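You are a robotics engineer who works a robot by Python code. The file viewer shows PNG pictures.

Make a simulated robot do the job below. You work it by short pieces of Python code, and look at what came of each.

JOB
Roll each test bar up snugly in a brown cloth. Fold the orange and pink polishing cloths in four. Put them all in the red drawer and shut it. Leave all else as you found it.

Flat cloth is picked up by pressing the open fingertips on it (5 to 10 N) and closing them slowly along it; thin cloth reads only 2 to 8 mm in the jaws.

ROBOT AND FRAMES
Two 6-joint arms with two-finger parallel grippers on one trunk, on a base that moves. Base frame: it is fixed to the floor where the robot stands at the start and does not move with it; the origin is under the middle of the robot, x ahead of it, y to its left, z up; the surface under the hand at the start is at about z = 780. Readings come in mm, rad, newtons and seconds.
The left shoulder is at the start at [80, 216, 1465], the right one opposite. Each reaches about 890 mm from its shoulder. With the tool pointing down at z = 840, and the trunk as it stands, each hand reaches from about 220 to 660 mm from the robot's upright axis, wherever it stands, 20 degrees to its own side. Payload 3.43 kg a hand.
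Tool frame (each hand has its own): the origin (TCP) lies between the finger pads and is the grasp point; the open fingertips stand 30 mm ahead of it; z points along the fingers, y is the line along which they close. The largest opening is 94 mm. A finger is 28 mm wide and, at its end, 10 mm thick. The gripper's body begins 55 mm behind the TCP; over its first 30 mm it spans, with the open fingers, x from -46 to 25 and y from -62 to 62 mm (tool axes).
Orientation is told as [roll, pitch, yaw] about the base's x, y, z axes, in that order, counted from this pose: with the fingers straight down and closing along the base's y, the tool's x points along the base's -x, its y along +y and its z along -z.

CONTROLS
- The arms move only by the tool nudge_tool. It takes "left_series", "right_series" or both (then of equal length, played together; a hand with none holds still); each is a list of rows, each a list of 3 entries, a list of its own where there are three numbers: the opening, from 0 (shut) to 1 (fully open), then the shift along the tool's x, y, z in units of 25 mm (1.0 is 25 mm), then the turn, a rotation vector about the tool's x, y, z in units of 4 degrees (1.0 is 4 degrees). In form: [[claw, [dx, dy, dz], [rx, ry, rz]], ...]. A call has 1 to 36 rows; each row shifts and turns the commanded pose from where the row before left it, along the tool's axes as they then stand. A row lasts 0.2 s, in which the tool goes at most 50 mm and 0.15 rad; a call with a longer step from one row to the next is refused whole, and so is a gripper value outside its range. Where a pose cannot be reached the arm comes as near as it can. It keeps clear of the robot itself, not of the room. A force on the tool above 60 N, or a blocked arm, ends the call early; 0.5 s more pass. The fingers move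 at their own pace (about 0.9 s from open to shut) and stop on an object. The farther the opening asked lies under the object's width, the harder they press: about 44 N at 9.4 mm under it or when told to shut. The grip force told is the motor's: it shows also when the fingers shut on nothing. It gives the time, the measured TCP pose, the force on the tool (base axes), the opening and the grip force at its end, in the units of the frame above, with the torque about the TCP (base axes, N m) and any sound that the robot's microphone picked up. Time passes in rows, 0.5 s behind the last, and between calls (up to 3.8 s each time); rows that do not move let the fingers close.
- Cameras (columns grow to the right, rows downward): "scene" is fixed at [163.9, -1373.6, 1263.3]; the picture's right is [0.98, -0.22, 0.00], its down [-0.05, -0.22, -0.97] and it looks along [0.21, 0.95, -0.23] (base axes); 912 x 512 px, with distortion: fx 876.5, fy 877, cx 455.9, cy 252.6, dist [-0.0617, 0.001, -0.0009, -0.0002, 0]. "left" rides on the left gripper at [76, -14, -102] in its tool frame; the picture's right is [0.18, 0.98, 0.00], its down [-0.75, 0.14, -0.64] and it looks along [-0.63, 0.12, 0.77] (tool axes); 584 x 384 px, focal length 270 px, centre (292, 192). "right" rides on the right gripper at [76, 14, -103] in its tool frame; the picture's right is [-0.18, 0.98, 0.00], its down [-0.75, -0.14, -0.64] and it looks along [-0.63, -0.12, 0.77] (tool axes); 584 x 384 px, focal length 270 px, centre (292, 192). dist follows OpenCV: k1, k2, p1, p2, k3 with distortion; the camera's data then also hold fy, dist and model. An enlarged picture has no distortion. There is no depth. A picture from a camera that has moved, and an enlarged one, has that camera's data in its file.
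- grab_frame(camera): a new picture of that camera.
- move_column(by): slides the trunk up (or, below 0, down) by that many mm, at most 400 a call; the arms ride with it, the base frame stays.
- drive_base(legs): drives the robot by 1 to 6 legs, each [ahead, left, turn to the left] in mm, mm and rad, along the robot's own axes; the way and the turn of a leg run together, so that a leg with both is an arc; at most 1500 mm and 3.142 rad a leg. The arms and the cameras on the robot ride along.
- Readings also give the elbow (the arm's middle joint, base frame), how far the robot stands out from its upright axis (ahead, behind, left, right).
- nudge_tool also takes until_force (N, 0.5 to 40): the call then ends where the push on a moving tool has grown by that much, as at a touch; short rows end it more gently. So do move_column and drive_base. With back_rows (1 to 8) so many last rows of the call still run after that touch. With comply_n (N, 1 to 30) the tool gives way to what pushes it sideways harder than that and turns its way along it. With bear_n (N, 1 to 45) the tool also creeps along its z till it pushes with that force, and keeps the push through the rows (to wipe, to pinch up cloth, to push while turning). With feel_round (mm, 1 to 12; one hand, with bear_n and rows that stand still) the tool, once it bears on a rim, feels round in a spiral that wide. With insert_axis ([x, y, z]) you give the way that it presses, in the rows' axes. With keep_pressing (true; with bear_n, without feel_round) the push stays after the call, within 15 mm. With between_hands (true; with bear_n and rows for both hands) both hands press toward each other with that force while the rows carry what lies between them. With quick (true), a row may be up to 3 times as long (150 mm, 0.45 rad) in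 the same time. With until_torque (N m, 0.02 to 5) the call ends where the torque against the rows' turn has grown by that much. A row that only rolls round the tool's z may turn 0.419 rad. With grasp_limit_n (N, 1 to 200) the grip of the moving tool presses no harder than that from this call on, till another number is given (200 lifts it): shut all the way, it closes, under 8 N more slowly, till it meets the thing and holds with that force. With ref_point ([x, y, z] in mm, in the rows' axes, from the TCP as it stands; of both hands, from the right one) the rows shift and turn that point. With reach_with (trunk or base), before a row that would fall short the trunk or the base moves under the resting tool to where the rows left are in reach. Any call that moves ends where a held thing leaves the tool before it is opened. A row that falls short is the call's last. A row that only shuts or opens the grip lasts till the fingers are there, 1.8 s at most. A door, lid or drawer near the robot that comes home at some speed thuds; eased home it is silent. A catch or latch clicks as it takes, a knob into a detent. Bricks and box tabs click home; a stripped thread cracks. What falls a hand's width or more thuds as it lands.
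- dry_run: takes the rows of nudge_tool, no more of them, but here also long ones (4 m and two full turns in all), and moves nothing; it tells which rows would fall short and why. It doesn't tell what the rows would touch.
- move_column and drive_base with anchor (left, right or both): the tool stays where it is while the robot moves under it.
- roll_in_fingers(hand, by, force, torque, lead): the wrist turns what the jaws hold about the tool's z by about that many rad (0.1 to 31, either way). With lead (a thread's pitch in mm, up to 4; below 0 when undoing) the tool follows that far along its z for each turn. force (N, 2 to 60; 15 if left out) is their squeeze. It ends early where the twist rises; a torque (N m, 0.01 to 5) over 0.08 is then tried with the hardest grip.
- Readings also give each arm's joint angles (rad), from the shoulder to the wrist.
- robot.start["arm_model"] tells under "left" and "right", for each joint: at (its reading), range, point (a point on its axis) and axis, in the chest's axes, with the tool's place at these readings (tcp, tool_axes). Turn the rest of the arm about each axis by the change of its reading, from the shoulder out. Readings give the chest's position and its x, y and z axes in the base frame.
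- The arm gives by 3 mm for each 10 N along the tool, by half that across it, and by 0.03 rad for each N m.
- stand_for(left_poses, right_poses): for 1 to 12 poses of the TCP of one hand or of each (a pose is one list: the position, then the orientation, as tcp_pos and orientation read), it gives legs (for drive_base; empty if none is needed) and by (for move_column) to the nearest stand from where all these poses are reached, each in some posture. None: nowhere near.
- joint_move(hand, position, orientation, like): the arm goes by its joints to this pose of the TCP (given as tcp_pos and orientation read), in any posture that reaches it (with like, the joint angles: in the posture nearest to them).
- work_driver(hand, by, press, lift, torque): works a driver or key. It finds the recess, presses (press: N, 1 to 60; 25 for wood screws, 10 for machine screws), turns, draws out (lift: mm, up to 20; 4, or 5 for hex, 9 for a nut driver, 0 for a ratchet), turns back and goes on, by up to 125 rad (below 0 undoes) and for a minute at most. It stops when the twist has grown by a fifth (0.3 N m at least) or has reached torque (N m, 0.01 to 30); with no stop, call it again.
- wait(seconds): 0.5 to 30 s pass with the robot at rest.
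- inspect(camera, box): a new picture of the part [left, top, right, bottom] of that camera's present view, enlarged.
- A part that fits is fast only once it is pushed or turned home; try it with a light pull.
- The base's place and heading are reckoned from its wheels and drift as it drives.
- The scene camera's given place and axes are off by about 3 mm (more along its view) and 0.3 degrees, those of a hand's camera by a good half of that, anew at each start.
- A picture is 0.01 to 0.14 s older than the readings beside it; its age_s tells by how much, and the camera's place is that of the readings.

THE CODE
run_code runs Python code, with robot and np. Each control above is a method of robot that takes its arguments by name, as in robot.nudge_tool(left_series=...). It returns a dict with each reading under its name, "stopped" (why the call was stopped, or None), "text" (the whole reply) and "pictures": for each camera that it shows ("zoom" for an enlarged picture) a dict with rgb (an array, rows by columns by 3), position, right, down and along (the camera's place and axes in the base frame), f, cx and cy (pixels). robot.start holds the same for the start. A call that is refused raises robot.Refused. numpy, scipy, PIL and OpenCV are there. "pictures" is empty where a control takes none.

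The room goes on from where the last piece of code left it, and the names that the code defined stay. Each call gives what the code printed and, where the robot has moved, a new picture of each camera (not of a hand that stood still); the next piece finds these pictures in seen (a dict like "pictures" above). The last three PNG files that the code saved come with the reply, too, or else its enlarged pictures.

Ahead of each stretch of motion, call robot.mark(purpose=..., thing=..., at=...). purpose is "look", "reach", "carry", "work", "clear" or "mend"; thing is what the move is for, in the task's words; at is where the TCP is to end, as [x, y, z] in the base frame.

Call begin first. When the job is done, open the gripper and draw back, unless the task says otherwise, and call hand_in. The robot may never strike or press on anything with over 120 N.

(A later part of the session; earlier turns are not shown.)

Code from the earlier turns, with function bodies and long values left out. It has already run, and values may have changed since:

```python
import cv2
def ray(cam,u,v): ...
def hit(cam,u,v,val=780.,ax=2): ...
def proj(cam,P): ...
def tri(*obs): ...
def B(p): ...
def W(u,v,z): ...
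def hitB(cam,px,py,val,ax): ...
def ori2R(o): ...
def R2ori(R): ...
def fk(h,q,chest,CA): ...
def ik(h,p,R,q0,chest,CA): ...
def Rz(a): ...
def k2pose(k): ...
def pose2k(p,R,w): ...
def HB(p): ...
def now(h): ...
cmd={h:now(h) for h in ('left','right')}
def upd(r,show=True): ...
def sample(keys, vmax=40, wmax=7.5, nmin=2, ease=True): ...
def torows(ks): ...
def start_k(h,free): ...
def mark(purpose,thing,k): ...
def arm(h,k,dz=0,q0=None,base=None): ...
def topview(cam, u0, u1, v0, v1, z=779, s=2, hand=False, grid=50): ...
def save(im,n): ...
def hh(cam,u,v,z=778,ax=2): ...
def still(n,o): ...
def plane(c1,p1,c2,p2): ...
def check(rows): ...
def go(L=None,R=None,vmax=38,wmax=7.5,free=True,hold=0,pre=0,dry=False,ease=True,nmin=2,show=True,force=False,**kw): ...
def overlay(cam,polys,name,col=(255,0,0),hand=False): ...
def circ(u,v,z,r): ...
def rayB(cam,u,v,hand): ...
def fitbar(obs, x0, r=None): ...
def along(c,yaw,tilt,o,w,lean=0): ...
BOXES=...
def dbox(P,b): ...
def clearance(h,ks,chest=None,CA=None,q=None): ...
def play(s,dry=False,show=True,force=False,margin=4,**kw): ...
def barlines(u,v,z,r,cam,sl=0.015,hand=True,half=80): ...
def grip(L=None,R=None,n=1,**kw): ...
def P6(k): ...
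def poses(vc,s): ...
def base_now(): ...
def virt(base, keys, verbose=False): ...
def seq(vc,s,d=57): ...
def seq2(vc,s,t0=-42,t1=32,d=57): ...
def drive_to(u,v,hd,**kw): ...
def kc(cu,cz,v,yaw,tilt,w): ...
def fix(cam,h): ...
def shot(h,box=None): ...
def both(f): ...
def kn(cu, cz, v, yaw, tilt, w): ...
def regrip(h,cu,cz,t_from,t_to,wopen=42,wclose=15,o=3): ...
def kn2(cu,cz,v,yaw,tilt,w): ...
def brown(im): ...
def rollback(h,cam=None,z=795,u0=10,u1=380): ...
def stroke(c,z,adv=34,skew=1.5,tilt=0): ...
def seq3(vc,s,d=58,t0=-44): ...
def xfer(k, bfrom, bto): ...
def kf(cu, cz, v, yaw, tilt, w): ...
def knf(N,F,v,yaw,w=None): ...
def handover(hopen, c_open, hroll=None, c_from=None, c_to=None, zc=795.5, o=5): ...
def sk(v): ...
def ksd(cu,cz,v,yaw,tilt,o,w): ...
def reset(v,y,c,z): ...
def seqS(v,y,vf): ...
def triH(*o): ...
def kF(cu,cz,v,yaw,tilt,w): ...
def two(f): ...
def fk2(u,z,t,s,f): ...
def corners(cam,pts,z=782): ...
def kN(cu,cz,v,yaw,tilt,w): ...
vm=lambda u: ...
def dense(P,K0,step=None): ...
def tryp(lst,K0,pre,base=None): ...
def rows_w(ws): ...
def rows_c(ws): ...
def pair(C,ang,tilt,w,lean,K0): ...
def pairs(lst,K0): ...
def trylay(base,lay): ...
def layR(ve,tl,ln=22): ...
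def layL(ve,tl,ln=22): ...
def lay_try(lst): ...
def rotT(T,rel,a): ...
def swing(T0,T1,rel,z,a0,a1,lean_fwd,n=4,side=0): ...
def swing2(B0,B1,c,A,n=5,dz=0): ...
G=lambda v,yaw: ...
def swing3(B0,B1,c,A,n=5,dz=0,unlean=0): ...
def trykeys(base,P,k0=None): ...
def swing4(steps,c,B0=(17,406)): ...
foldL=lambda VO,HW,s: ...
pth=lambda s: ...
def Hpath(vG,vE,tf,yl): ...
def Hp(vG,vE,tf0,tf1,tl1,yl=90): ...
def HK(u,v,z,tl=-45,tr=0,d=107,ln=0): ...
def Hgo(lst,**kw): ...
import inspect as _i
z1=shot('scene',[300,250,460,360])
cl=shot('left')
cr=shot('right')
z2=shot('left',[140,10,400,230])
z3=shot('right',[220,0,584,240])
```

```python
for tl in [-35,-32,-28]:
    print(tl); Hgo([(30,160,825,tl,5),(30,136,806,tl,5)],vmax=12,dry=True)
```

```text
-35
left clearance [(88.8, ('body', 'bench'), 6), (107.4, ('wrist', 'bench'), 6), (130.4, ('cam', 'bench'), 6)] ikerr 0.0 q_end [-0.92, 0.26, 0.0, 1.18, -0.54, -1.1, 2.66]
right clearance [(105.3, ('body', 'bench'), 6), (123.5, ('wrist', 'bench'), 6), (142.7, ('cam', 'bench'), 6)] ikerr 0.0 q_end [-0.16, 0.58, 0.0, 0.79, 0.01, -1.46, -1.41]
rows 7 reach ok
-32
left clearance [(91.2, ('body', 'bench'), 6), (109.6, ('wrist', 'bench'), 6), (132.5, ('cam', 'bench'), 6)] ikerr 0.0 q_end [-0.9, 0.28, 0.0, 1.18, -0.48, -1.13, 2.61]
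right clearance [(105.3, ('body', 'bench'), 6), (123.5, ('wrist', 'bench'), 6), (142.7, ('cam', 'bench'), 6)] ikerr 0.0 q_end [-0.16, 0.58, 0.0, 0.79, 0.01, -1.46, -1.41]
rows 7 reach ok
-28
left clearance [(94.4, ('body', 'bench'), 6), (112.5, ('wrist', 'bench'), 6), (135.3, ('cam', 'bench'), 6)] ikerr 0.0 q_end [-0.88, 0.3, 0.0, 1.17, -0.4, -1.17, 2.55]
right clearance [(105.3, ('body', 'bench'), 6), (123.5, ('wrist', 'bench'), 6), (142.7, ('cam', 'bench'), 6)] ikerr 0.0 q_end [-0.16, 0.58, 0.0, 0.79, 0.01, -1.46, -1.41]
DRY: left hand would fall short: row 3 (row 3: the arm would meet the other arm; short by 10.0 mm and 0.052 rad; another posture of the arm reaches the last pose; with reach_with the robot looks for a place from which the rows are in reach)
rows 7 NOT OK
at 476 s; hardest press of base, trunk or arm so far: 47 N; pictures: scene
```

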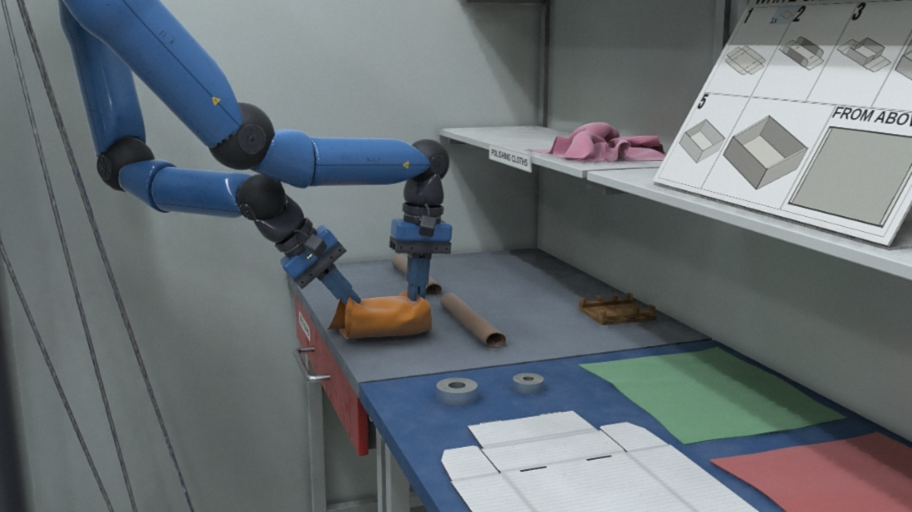

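```python
mark('work','orange polishing cloth: second fold',HK(31,140,808,-36,5)[0])
r=Hgo([(30.5,160,825,-37,5),(31,140,808,-36,5)],vmax=12)
z1=shot('scene',[300,270,460,360]); save(z1['rgb'],'z1')
z2=shot('left',[140,10,400,230]); save(cv2.resize(z2['rgb'],None,fx=1.6,fy=1.6,interpolation=cv2.INTER_CUBIC),'z2')
z3=shot('right',[220,0,584,240]); save(cv2.resize(z3['rgb'],None,fx=1.6,fy=1.6,interpolation=cv2.INTER_CUBIC),'z3')
```

```text
t 477.7 stopped: None chest z 1420.3
  left [ 31.8 139.5 809.9  89.9 -36.1  -0.2   2.8] F [ 0.9  1.  -1.3] grip 22.8
  right [138.9 143.  808.3  89.8   5.    0.1   2.2] F [0.1 0.6 0.6] grip 22.2
at 478 s; hardest press of base, trunk or arm so far: 47 N; pictures: scene, right, left, z1.png, z2.png, z3.png
```

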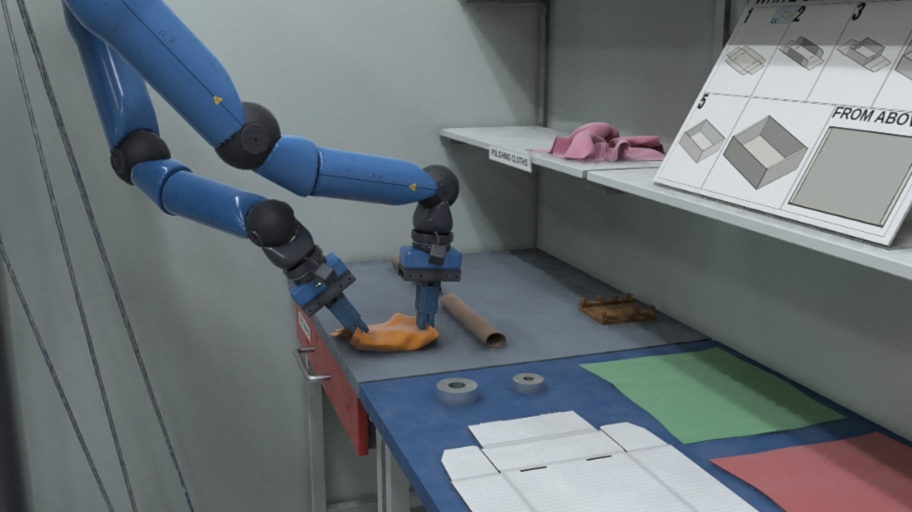

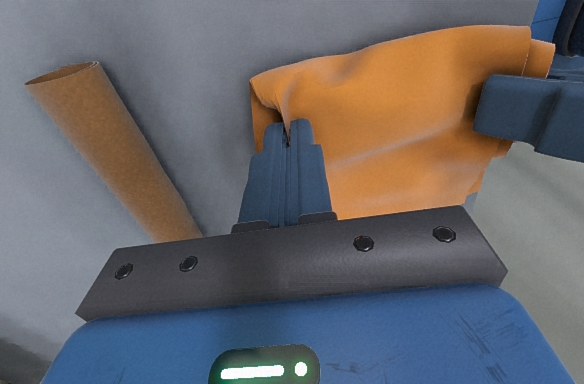

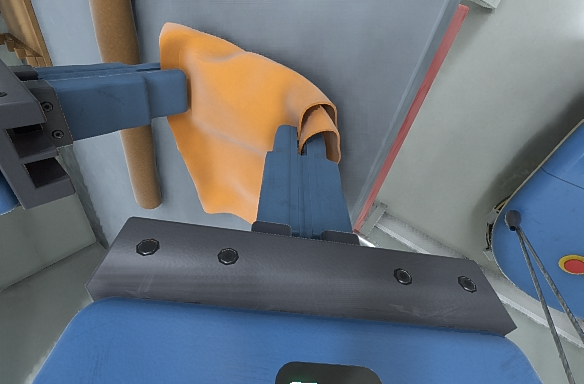

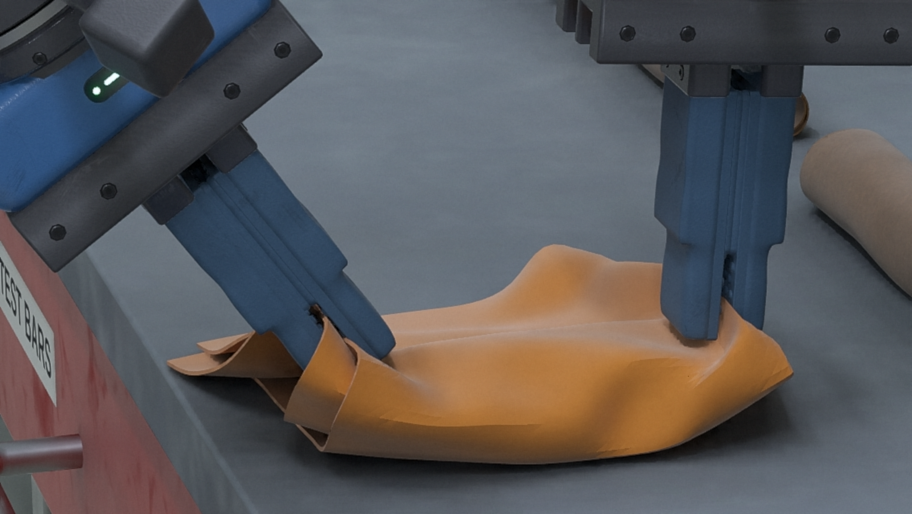

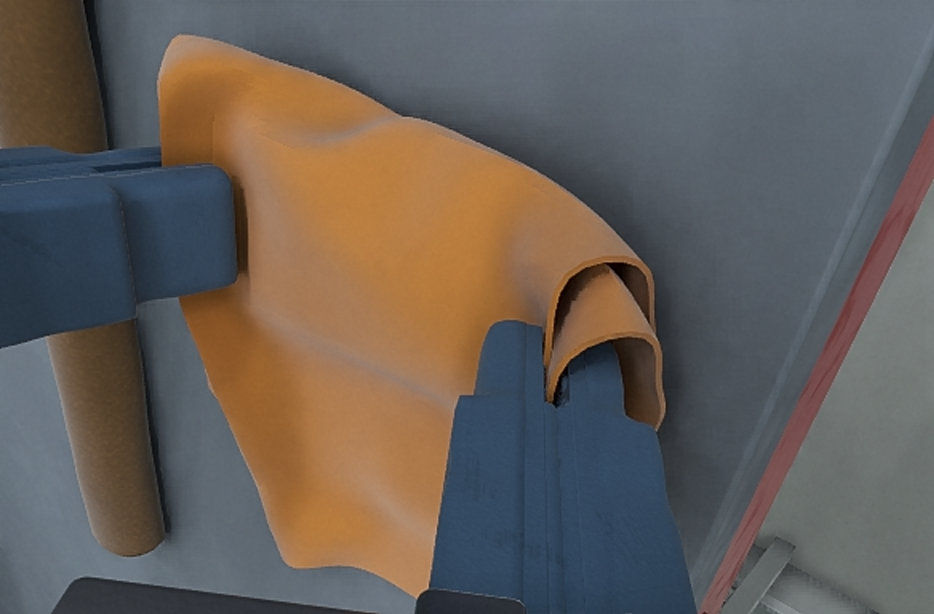

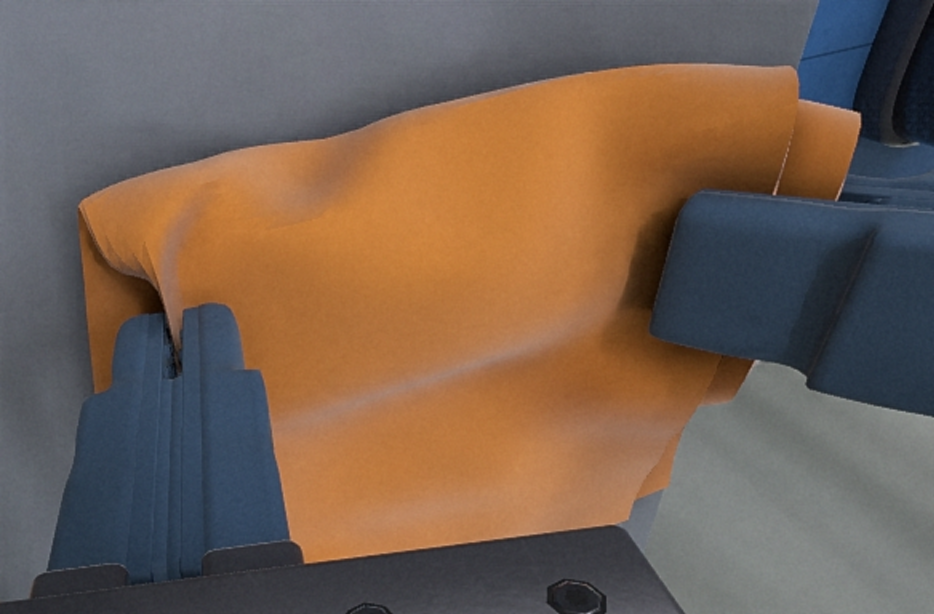

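```python
print('near top corners',hitB(z1,167,362,783,2),hitB(z1,198,345,783,2))
print('far corner',hh(z2,288/1.6,567/1.6,783), hh(z2,345/1.6,566/1.6,800), hh(z2,210/1.6,385/1.6,785))
print('ridge',triH((z2,355/1.6,567/1.6),(z1,552,245)))
print('far corner tri',triH((z2,288/1.6,567/1.6),(z1,660,263)))
print('spine',hitB(z1,323,451,779,2),hitB(z1,520,464,779,2),hitB(z1,680,445,779,2), triH((z1,792,375),(z3,80/1.6,208/1.6)))
print('bottom far side',hh(z3,95/1.6,390/1.6,784),hh(z3,88/1.6,300/1.6,784))
```

```text
near top corners [ -2.3 226.9 783. ] [  9.7 240.  783. ]
far corner [141.6 289.7 783. ] [ 93.4 242.1 800. ] [179.1 222.7 785. ]
ridge (array([122.8, 276.8, 782.7]), [12.5, 12.5])
far corner tri (array([181.5, 338.4, 757.3]), [5.7, 5.7])
spine [ 27.5 144.6 779. ] [ 78.6 115.6 779. ] [126.5 116.6 779. ] (array([154.8, 106.6, 800.3]), [2.6, 2.6])
bottom far side [163.5 157.  784. ] [158.4 132.7 784. ]
at 478 s; hardest press of base, trunk or arm so far: 47 N; pictures: none, as the robot has not moved
```

```python
mark('carry','orange polishing cloth: set the fold down',HK(31,139,798,-36,5)[0])
r=Hgo([(31,139,798,-36,5)],vmax=8,show=False)
mark('clear','orange polishing cloth',[0,139,850,90,-36,0,14])
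grip(L=16,R=20)
z1=shot('scene',[300,270,460,360]); save(z1['rgb'],'z1')
L=[[15,139,822,90,-37,0,16],[-5,141,852,90,-38,0,18]]
R=[[139,142,822,90,5,0,22],[142,141,852,90,5,0,24]]
r=go(L=L,R=R,vmax=14)
z1b=shot('scene',[300,270,460,360]); save(z1b['rgb'],'z1b')
```

```text
t 479.6 stopped: None chest z 1420.3
  left [ 30.9 139.3 800.1  90.5 -36.1   0.3  15.8] F [ 0.7  0.  -0.8] grip 0.1
  right [137.4 141.7 797.5  90.3   5.    0.1  20.2] F [-0.8  1.2  0.8] grip 0.1
  > left_mean force: [0.99, -0.03, -0.62]
  > right_mean force: [-0.88, 1.01, 0.95]
DRY: left hand would fall short: row 7 (row 7: the arm would meet the robot's body; short by 5.0 mm and 0.0 rad; no clear posture reaches the last pose from here; it does with the base -71.0 mm ahead and -71.0 to the left; it does with the tool turned by [-0.209, -0.017, -0.157] rad about the base axes; with reach_with the robot looks for a place from which the rows are in reach)
Traceback (most recent call last):
  File "code197", line 8, in <module>
    r=go(L=L,R=R,vmax=14)
  File "code14", line 13, in go
    return play(s,dry,show,force,**kw)
  File "code19", line 32, in play
    if not check(part) and not force: raise RuntimeError('dry run failed at chunk %d'%i)
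                                      ^^^^^^^^^^^^^^^^^^^^^^^^^^^^^^^^^^^^^^^^^^^^^^^^^^
RuntimeError: dry run failed at chunk 0
at 480 s; hardest press of base, trunk or arm so far: 47 N; pictures: scene, right, left, z1.png
```

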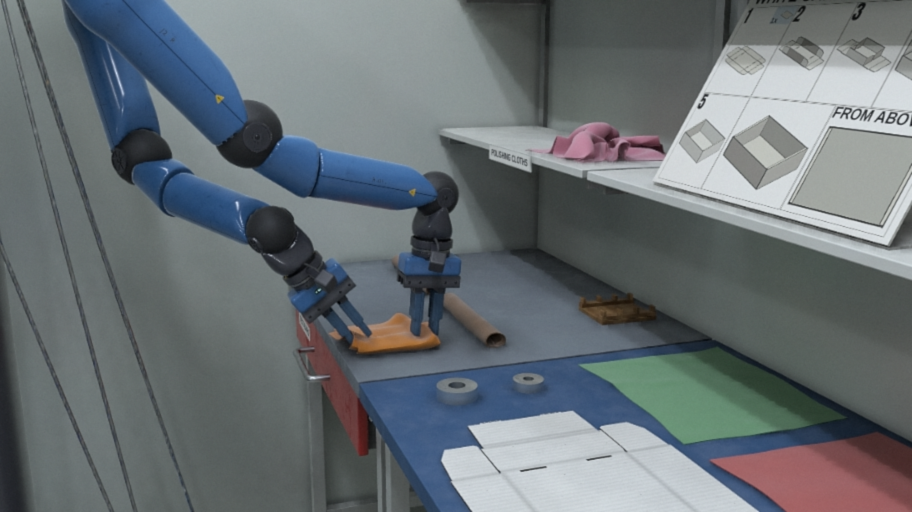

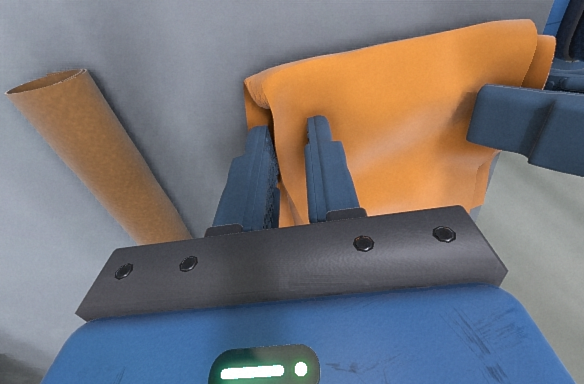

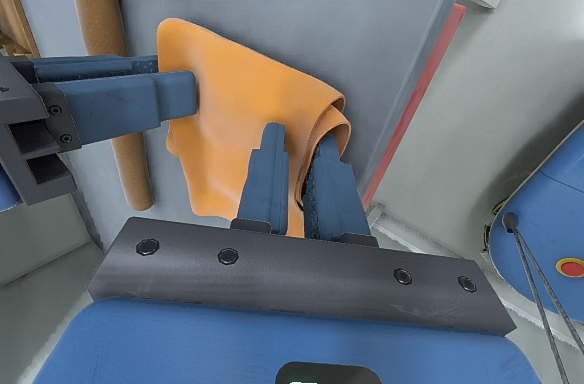

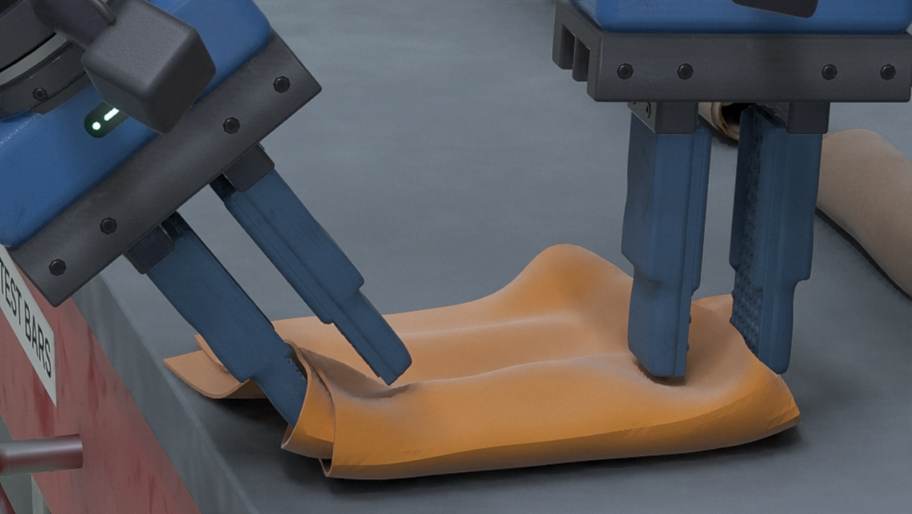

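```python
L=[[15,139,820,90,-36,0,16],[3,146,846,90,-36,0,18],[0,175,880,90,-36,0,20]]
R=[[139,142,822,90,5,0,22],[143,141,852,90,5,0,24],[150,141,890,90,5,0,24]]
go(L=L,R=R,vmax=14,dry=True);
```

```text
left clearance [(87.5, ('body', 'bench'), 0), (103.9, ('wrist', 'bench'), 0), (126.4, ('cam', 'bench'), 0)] ikerr 0.0 q_end [-0.93, 0.09, 0.0, 1.62, -0.51, -1.33, 2.53]
right clearance [(101.9, ('body', 'bench'), 0), (120.1, ('wrist', 'bench'), 0), (139.2, ('cam', 'bench'), 0)] ikerr 0.0 q_end [-0.16, 0.58, 0.0, 1.07, 0.01, -1.73, -1.41]
DRY: left hand would fall short: row 7, 8, 9 (row 7: the arm would meet the other arm; short by 13.0 mm and 0.0 rad; the last pose is in reach with the trunk moved by 50.0 mm; with reach_with the robot looks for a place from which the rows are in reach)
rows 9 NOT OK
at 480 s; hardest press of base, trunk or arm so far: 47 N; pictures: scene
```

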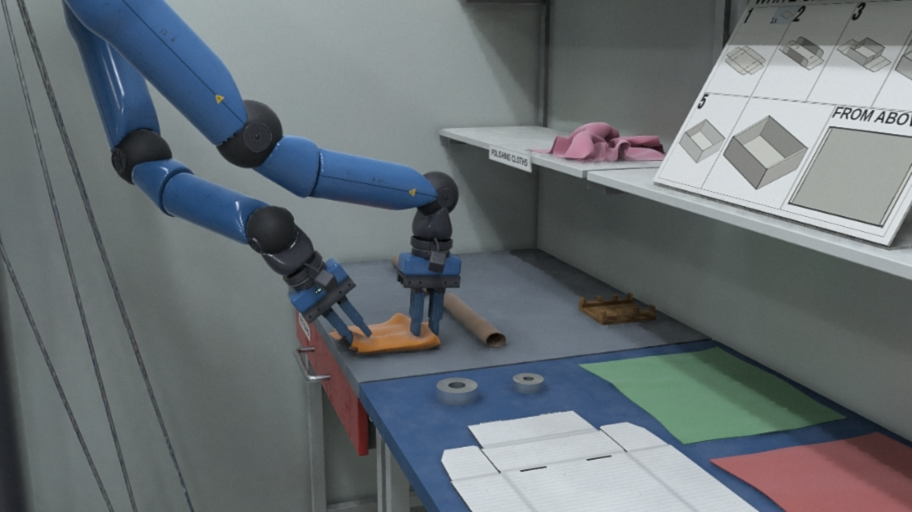

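```python
L=[[15,139,820,90,-36,0,16],[4,148,845,90,-36,0,18]]
R=[[139,142,822,90,5,0,22],[143,135,852,90,5,0,24]]
r=go(L=L,R=R,vmax=14)
z1=shot('scene',[300,270,460,360]); save(z1['rgb'],'z1')
```

```text
t 481.3 stopped: None chest z 1420.3
  left [  3.9 148.2 844.4  89.9 -35.8   0.2  18.8] F [ 3.9 -0.6 -2.9] grip 0.0
  right [142.9 135.1 851.9  90.    5.1  -0.3  23.2] F [ 0.2  1.8 -1.9] grip 0.1
at 481 s; hardest press of base, trunk or arm so far: 47 N; pictures: scene, right, left, z1.png
```

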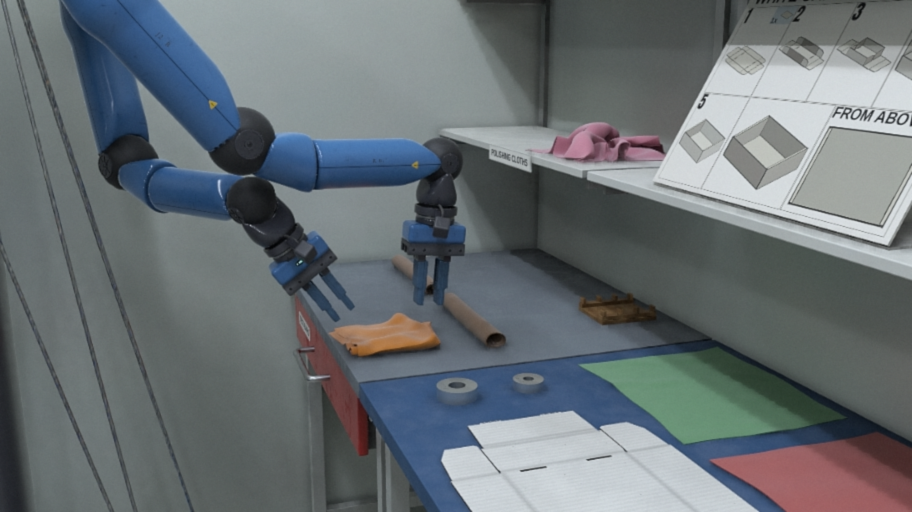

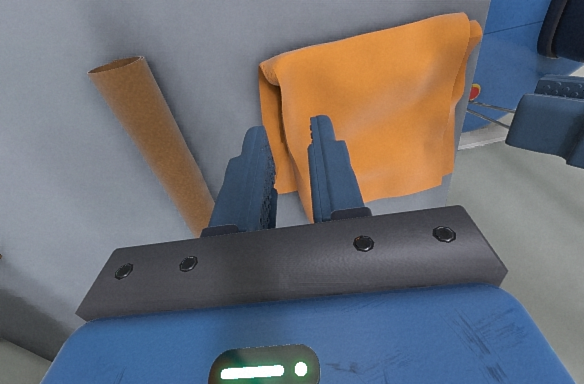

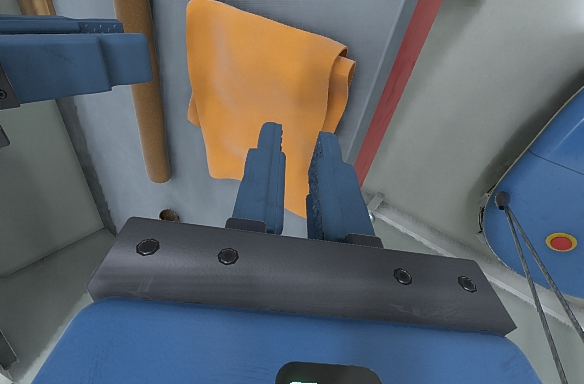

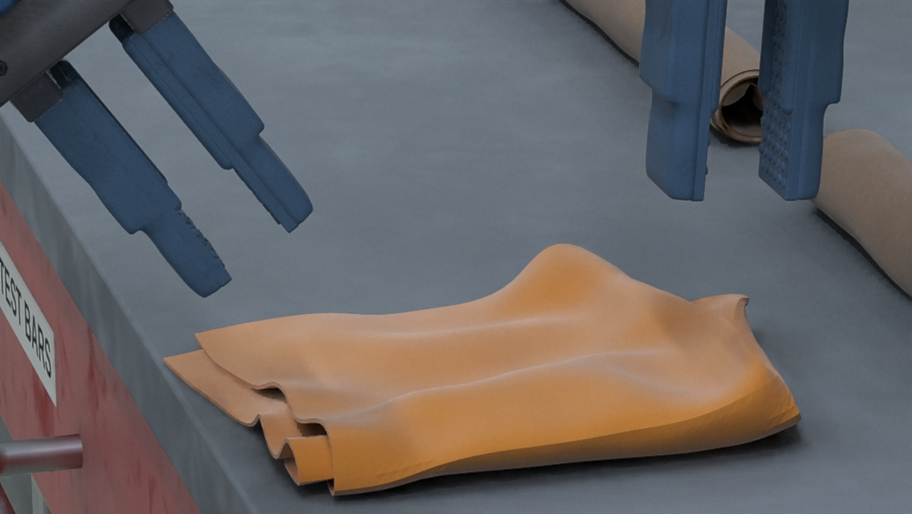

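```python
cl=shot('left'); cr=shot('right')
a=topview(cl,-40,220,60,340,z=784,s=2.2,hand=True); b=topview(cr,-40,220,60,340,z=784,s=2.2,hand=True)
save(np.hstack([a,b]),'tv')
z2=shot('left',[150,0,400,230]); save(cv2.resize(z2['rgb'],None,fx=1.6,fy=1.6,interpolation=cv2.INTER_CUBIC),'z2')
z3=shot('right',[230,0,520,240]); save(cv2.resize(z3['rgb'],None,fx=1.6,fy=1.6,interpolation=cv2.INTER_CUBIC),'z3')
```

```text
at 481 s; hardest press of base, trunk or arm so far: 47 N; pictures: tv.png, z2.png, z3.png
```

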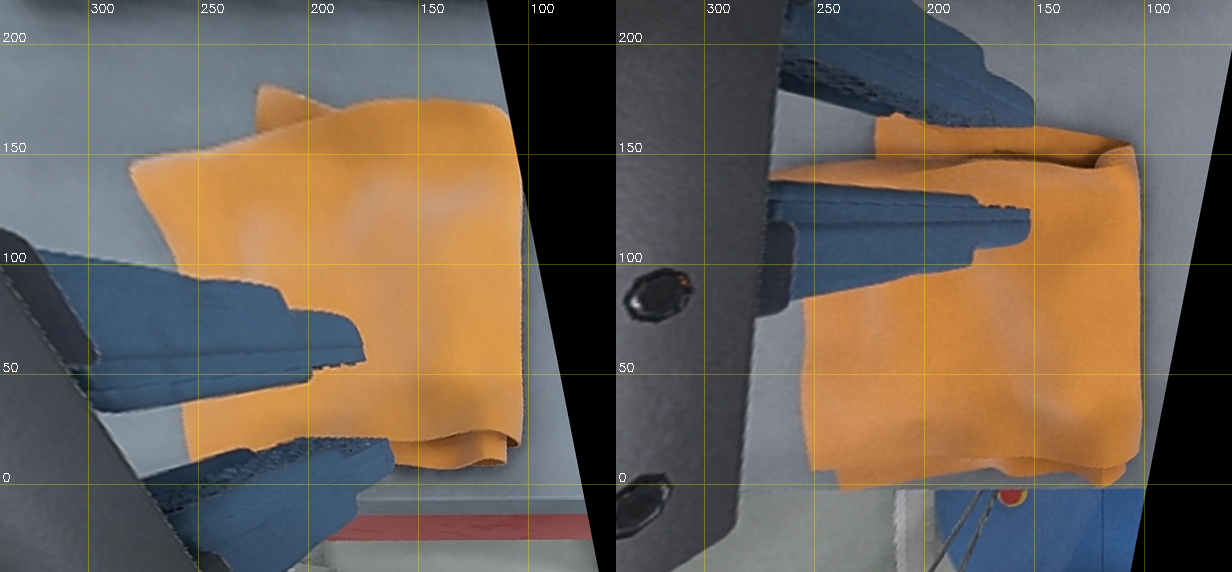

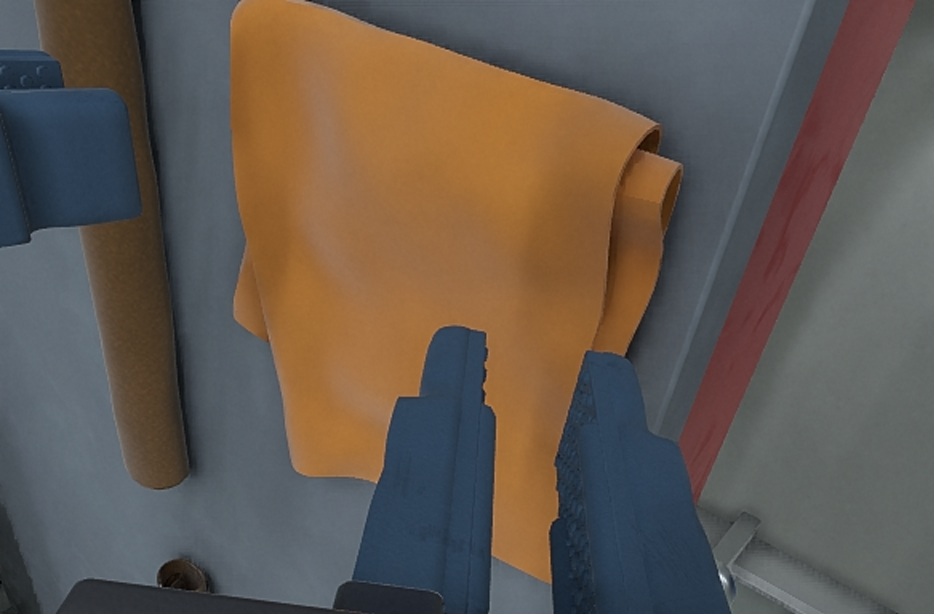

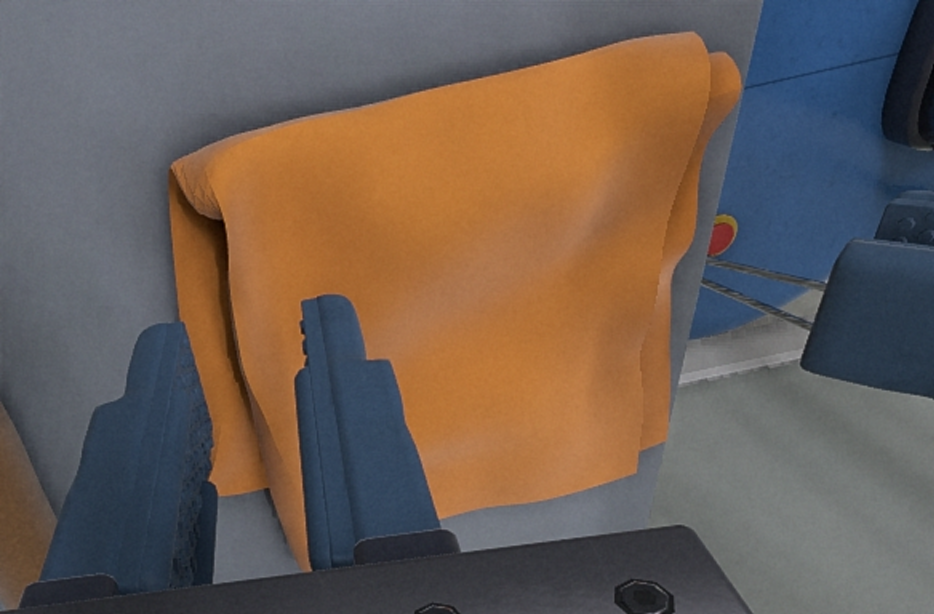

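```python
za=shot('scene',[385,303,447,353]); save(za['rgb'],'za')
zb=shot('left',[170,80,270,200]); save(cv2.resize(zb['rgb'],None,fx=1.6,fy=1.6,interpolation=cv2.INTER_CUBIC),'zb')
zc=shot('right',[240,130,350,230]); save(cv2.resize(zc['rgb'],None,fx=1.6,fy=1.6,interpolation=cv2.INTER_CUBIC),'zc')
print(hitB(z1,560,244,262,1),hitB(z1,745,297,222,1),hitB(z1,700,298,222,1))
```

```text
[129.8 262.  796.8] [178.6 222.  786.4] [164.  222.  787.6]
at 481 s; hardest press of base, trunk or arm so far: 47 N; pictures: za.png, zb.png, zc.png
```

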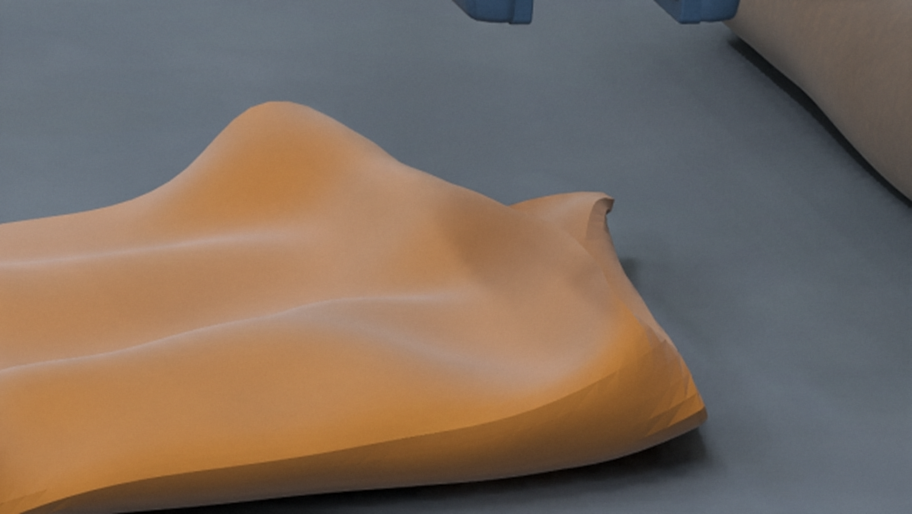

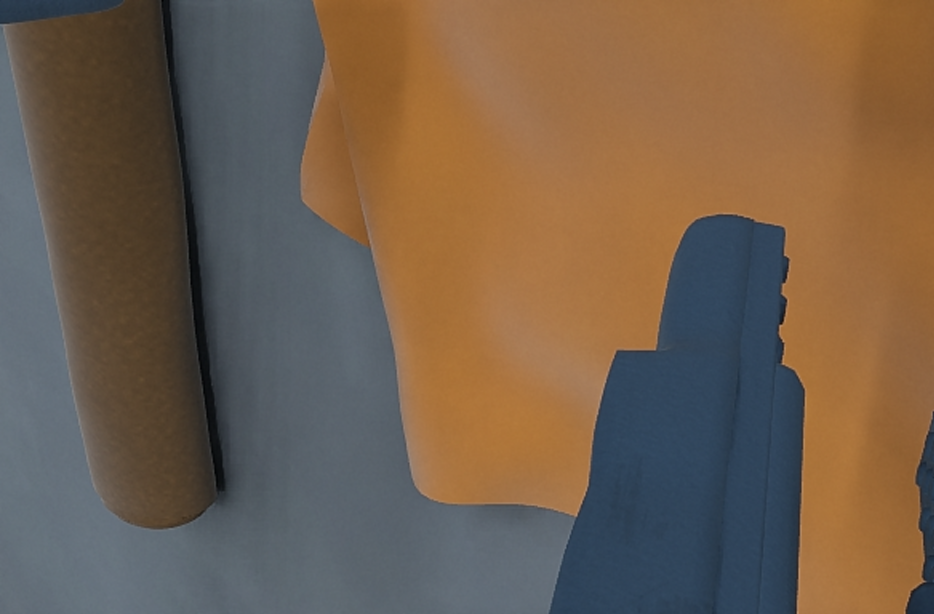

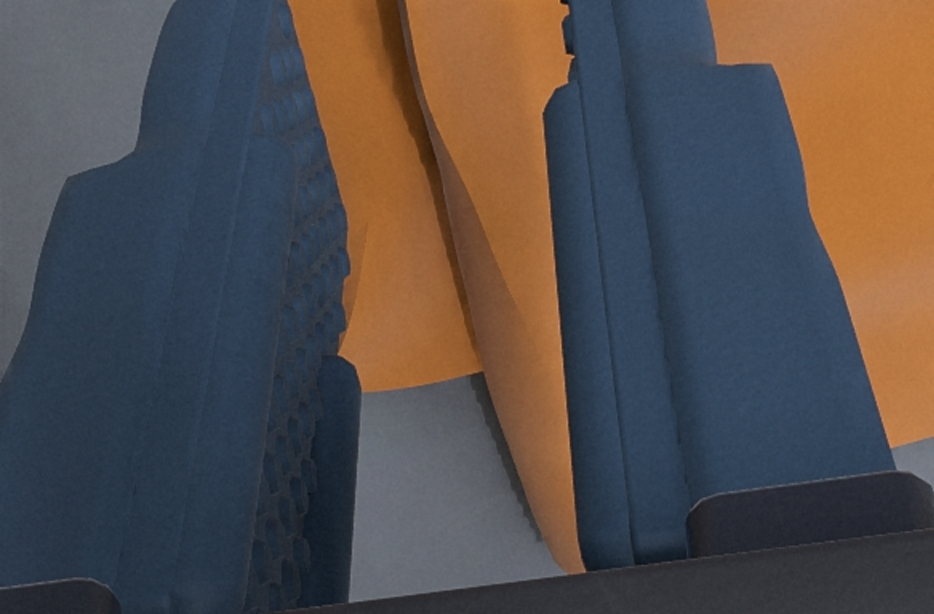

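```python
zp=shot('scene',[515,100,685,180]); save(zp['rgb'],'zp')
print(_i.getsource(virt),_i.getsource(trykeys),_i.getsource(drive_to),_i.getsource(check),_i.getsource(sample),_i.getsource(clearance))
print(BOXES)
```

```text
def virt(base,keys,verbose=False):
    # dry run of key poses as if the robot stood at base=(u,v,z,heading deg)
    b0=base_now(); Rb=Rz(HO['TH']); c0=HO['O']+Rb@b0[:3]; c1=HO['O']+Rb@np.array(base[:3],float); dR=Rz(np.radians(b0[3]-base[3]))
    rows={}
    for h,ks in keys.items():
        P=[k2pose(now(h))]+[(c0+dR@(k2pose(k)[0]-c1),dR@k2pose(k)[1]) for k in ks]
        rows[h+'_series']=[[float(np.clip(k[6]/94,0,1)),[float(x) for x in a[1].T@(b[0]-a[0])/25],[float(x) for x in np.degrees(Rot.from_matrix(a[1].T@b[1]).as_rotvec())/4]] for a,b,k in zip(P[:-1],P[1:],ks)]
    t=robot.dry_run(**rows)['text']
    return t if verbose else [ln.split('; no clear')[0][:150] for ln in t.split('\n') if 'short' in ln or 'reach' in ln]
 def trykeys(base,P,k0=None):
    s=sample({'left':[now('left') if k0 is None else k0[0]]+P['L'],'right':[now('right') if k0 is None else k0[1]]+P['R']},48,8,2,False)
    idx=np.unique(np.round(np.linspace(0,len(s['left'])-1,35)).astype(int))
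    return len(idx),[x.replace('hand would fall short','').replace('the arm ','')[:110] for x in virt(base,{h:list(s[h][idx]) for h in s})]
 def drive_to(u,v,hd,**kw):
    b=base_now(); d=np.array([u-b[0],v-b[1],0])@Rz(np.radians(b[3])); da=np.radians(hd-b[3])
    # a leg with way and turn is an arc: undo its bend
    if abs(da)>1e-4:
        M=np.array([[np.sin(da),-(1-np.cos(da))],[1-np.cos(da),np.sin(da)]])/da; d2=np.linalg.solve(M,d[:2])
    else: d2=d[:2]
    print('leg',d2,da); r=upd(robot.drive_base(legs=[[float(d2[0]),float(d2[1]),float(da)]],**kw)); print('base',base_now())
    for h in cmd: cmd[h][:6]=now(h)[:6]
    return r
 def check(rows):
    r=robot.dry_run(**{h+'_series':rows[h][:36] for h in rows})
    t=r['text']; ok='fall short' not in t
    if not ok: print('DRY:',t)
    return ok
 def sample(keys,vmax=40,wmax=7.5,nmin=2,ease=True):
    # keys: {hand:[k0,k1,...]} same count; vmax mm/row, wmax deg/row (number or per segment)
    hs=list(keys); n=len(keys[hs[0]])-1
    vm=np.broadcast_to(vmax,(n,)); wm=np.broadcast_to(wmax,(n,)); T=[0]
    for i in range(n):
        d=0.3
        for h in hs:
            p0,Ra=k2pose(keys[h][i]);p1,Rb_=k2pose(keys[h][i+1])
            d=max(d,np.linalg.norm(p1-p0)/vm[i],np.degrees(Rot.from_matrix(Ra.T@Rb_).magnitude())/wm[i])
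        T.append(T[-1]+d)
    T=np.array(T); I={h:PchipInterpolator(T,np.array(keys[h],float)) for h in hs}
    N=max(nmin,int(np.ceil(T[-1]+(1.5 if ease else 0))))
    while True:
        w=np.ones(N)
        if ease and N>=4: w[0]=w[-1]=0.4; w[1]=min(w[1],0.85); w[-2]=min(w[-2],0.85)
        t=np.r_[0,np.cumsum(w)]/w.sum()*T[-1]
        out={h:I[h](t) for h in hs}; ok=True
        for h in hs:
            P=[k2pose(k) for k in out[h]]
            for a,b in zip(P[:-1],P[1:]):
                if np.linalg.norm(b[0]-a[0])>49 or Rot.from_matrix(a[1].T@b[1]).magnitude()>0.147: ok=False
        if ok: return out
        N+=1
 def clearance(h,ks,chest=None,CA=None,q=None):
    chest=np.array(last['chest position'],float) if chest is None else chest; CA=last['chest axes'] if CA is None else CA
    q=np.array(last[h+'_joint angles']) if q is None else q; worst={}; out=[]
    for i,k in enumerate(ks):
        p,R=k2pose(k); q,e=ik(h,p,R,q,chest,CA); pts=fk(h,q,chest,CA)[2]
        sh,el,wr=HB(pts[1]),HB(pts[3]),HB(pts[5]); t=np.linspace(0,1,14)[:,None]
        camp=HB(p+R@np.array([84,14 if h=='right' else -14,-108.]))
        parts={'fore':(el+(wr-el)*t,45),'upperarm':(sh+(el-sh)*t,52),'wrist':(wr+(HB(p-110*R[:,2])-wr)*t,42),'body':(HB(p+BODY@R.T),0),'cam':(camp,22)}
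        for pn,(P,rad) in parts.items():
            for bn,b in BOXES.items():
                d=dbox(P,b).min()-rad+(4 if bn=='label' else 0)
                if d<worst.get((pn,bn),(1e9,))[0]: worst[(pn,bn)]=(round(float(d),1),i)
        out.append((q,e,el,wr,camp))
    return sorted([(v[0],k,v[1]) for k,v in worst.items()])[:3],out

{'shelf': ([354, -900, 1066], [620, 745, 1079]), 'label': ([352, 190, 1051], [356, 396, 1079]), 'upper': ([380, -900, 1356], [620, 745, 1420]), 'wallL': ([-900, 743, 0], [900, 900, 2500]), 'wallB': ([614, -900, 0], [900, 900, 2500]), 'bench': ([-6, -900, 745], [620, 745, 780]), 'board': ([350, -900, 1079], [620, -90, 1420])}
at 481 s; hardest press of base, trunk or arm so far: 47 N; pictures: zp.png
```

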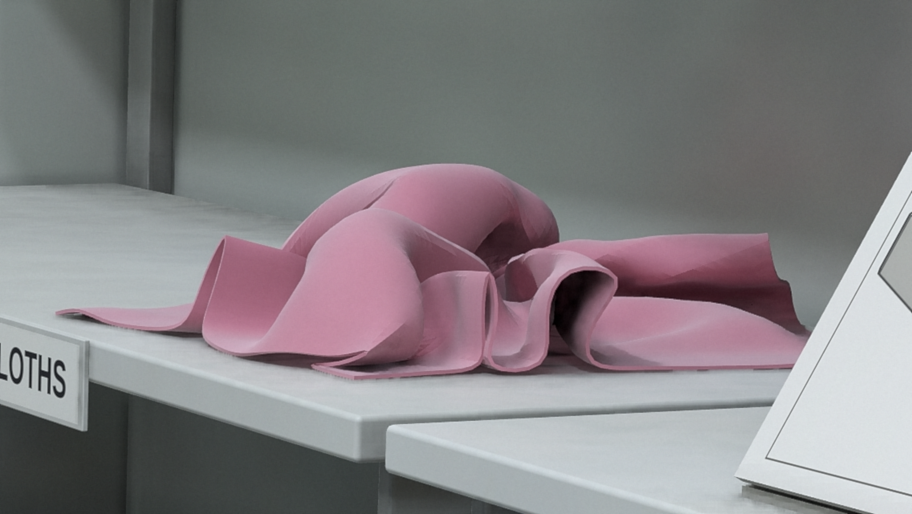

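```python
b=base_now(); print(b)
base=[b[0],b[1],b[2]+40,b[3]]
kl=now('left'); kr=now('right'); kl[2]+=40; kr[2]+=40
P=dict(L=[[25,215,930,80,-34,0,25],[90,300,1010,30,-32,0,40],[190,300,1110,-40,-38,0,55],kF(335,1140,250,-90,-45,66)],
       R=[[150,120,930,90,3,0,30],[170,95,1010,90,-8,0,40],[220,90,1110,90,-28,0,55],kF(335,1140,100,90,-45,66)])
print(trykeys(base,P,(kl,kr)))
```

```text
[-449.9  269.6 1420.3    0. ]
(27, ['every row is in reach'])
at 481 s; hardest press of base, trunk or arm so far: 47 N; pictures: scene
```

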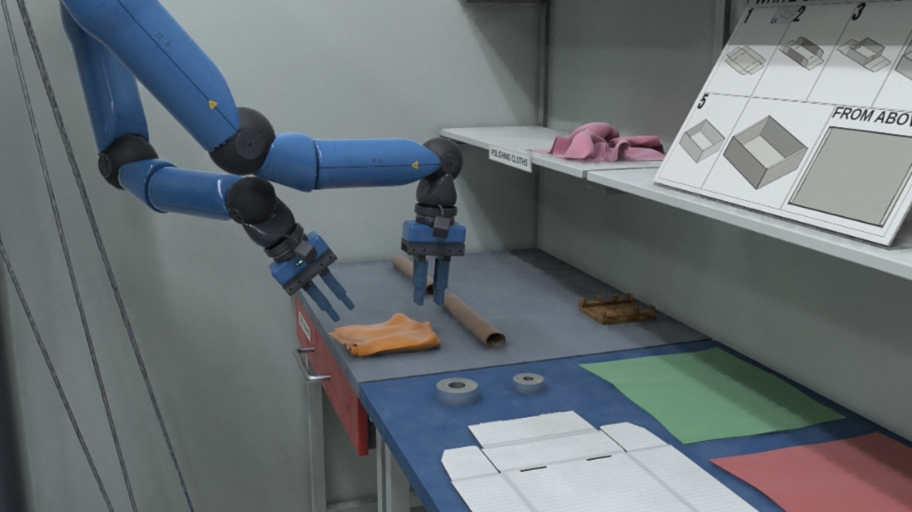

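```python
mark('reach','pink polishing cloth',kF(335,1140,250,-90,-45,66))
upd(robot.move_column(by=40))
for h in cmd: cmd[h][:6]=now(h)[:6]
r=go(L=P['L'],R=P['R'],vmax=42,wmax=8)
cl=shot('left'); cr=shot('right')
a=topview(cl,320,620,20,330,z=1082,s=1.9,hand=True); b=topview(cr,320,620,20,330,z=1082,s=1.9,hand=True)
save(np.hstack([a,b]),'tv')
```

```text
t 482.4 stopped: None chest z 1460.1
  left [  4.1 148.2 884.2  89.9 -35.8   0.2  18.8] F [ 1.5  0.7 -1.5] grip 0.1
  right [143.  135.6 891.7  90.    5.1  -0.3  23.2] F [-2.1  0.2 -0.5] grip 0.1
t 488.1 stopped: None chest z 1460.1
  left [ 311.4  249.8 1117.3  -90.3  -45.    -0.4   65.8] F [2.2 1.2 0.4] grip 0.0
  right [ 311.6   99.8 1117.7   89.9  -45.2    0.    65.2] F [-2.7  0.9  2.7] grip 0.1
at 488 s; hardest press of base, trunk or arm so far: 47 N; pictures: scene, right, left, tv.png
```

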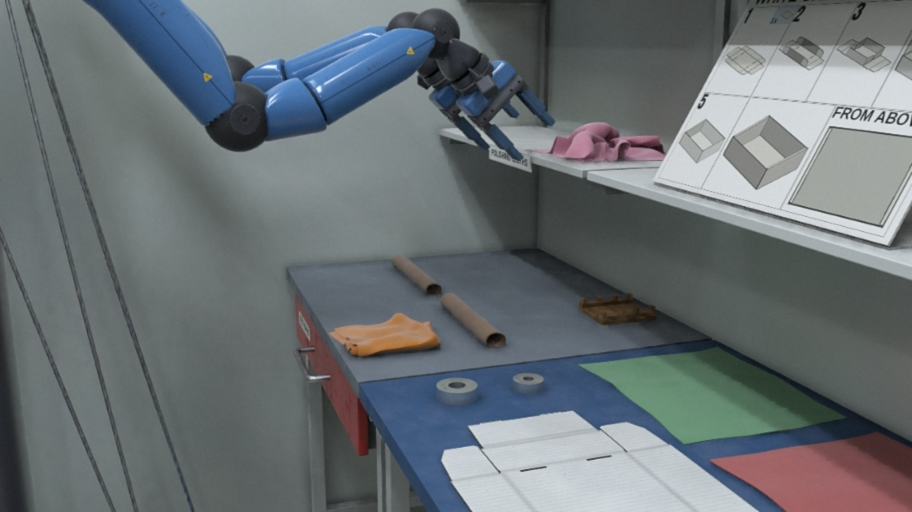

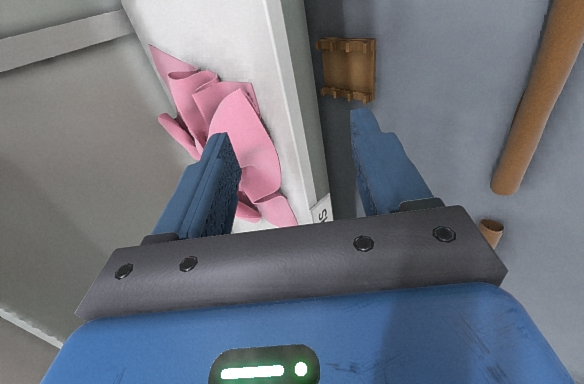

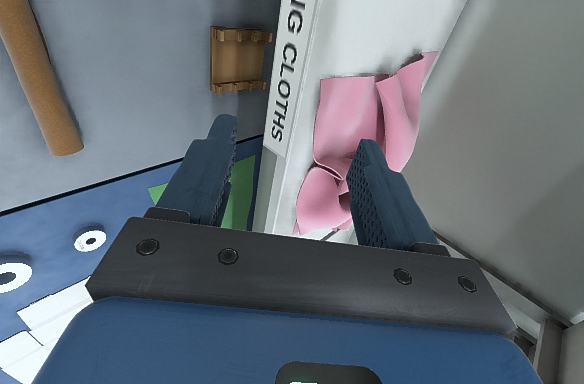

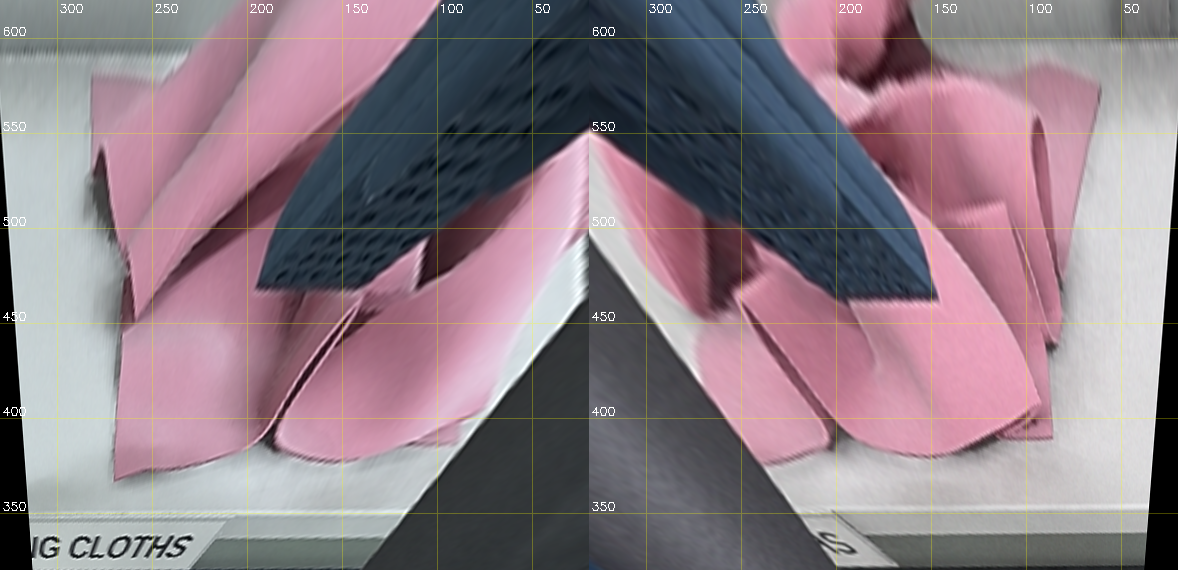

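```python
zr=shot('right',[185,60,290,140]); save(cv2.resize(zr['rgb'],None,fx=1.6,fy=1.6,interpolation=cv2.INTER_CUBIC),'zr')
zl=shot('left',[280,155,370,240]); save(cv2.resize(zl['rgb'],None,fx=1.6,fy=1.6,interpolation=cv2.INTER_CUBIC),'zl')
zp=shot('scene',[545,128,615,168]); save(zp['rgb'],'zp')
```

```text
at 488 s; hardest press of base, trunk or arm so far: 47 N; pictures: zr.png, zl.png, zp.png
```

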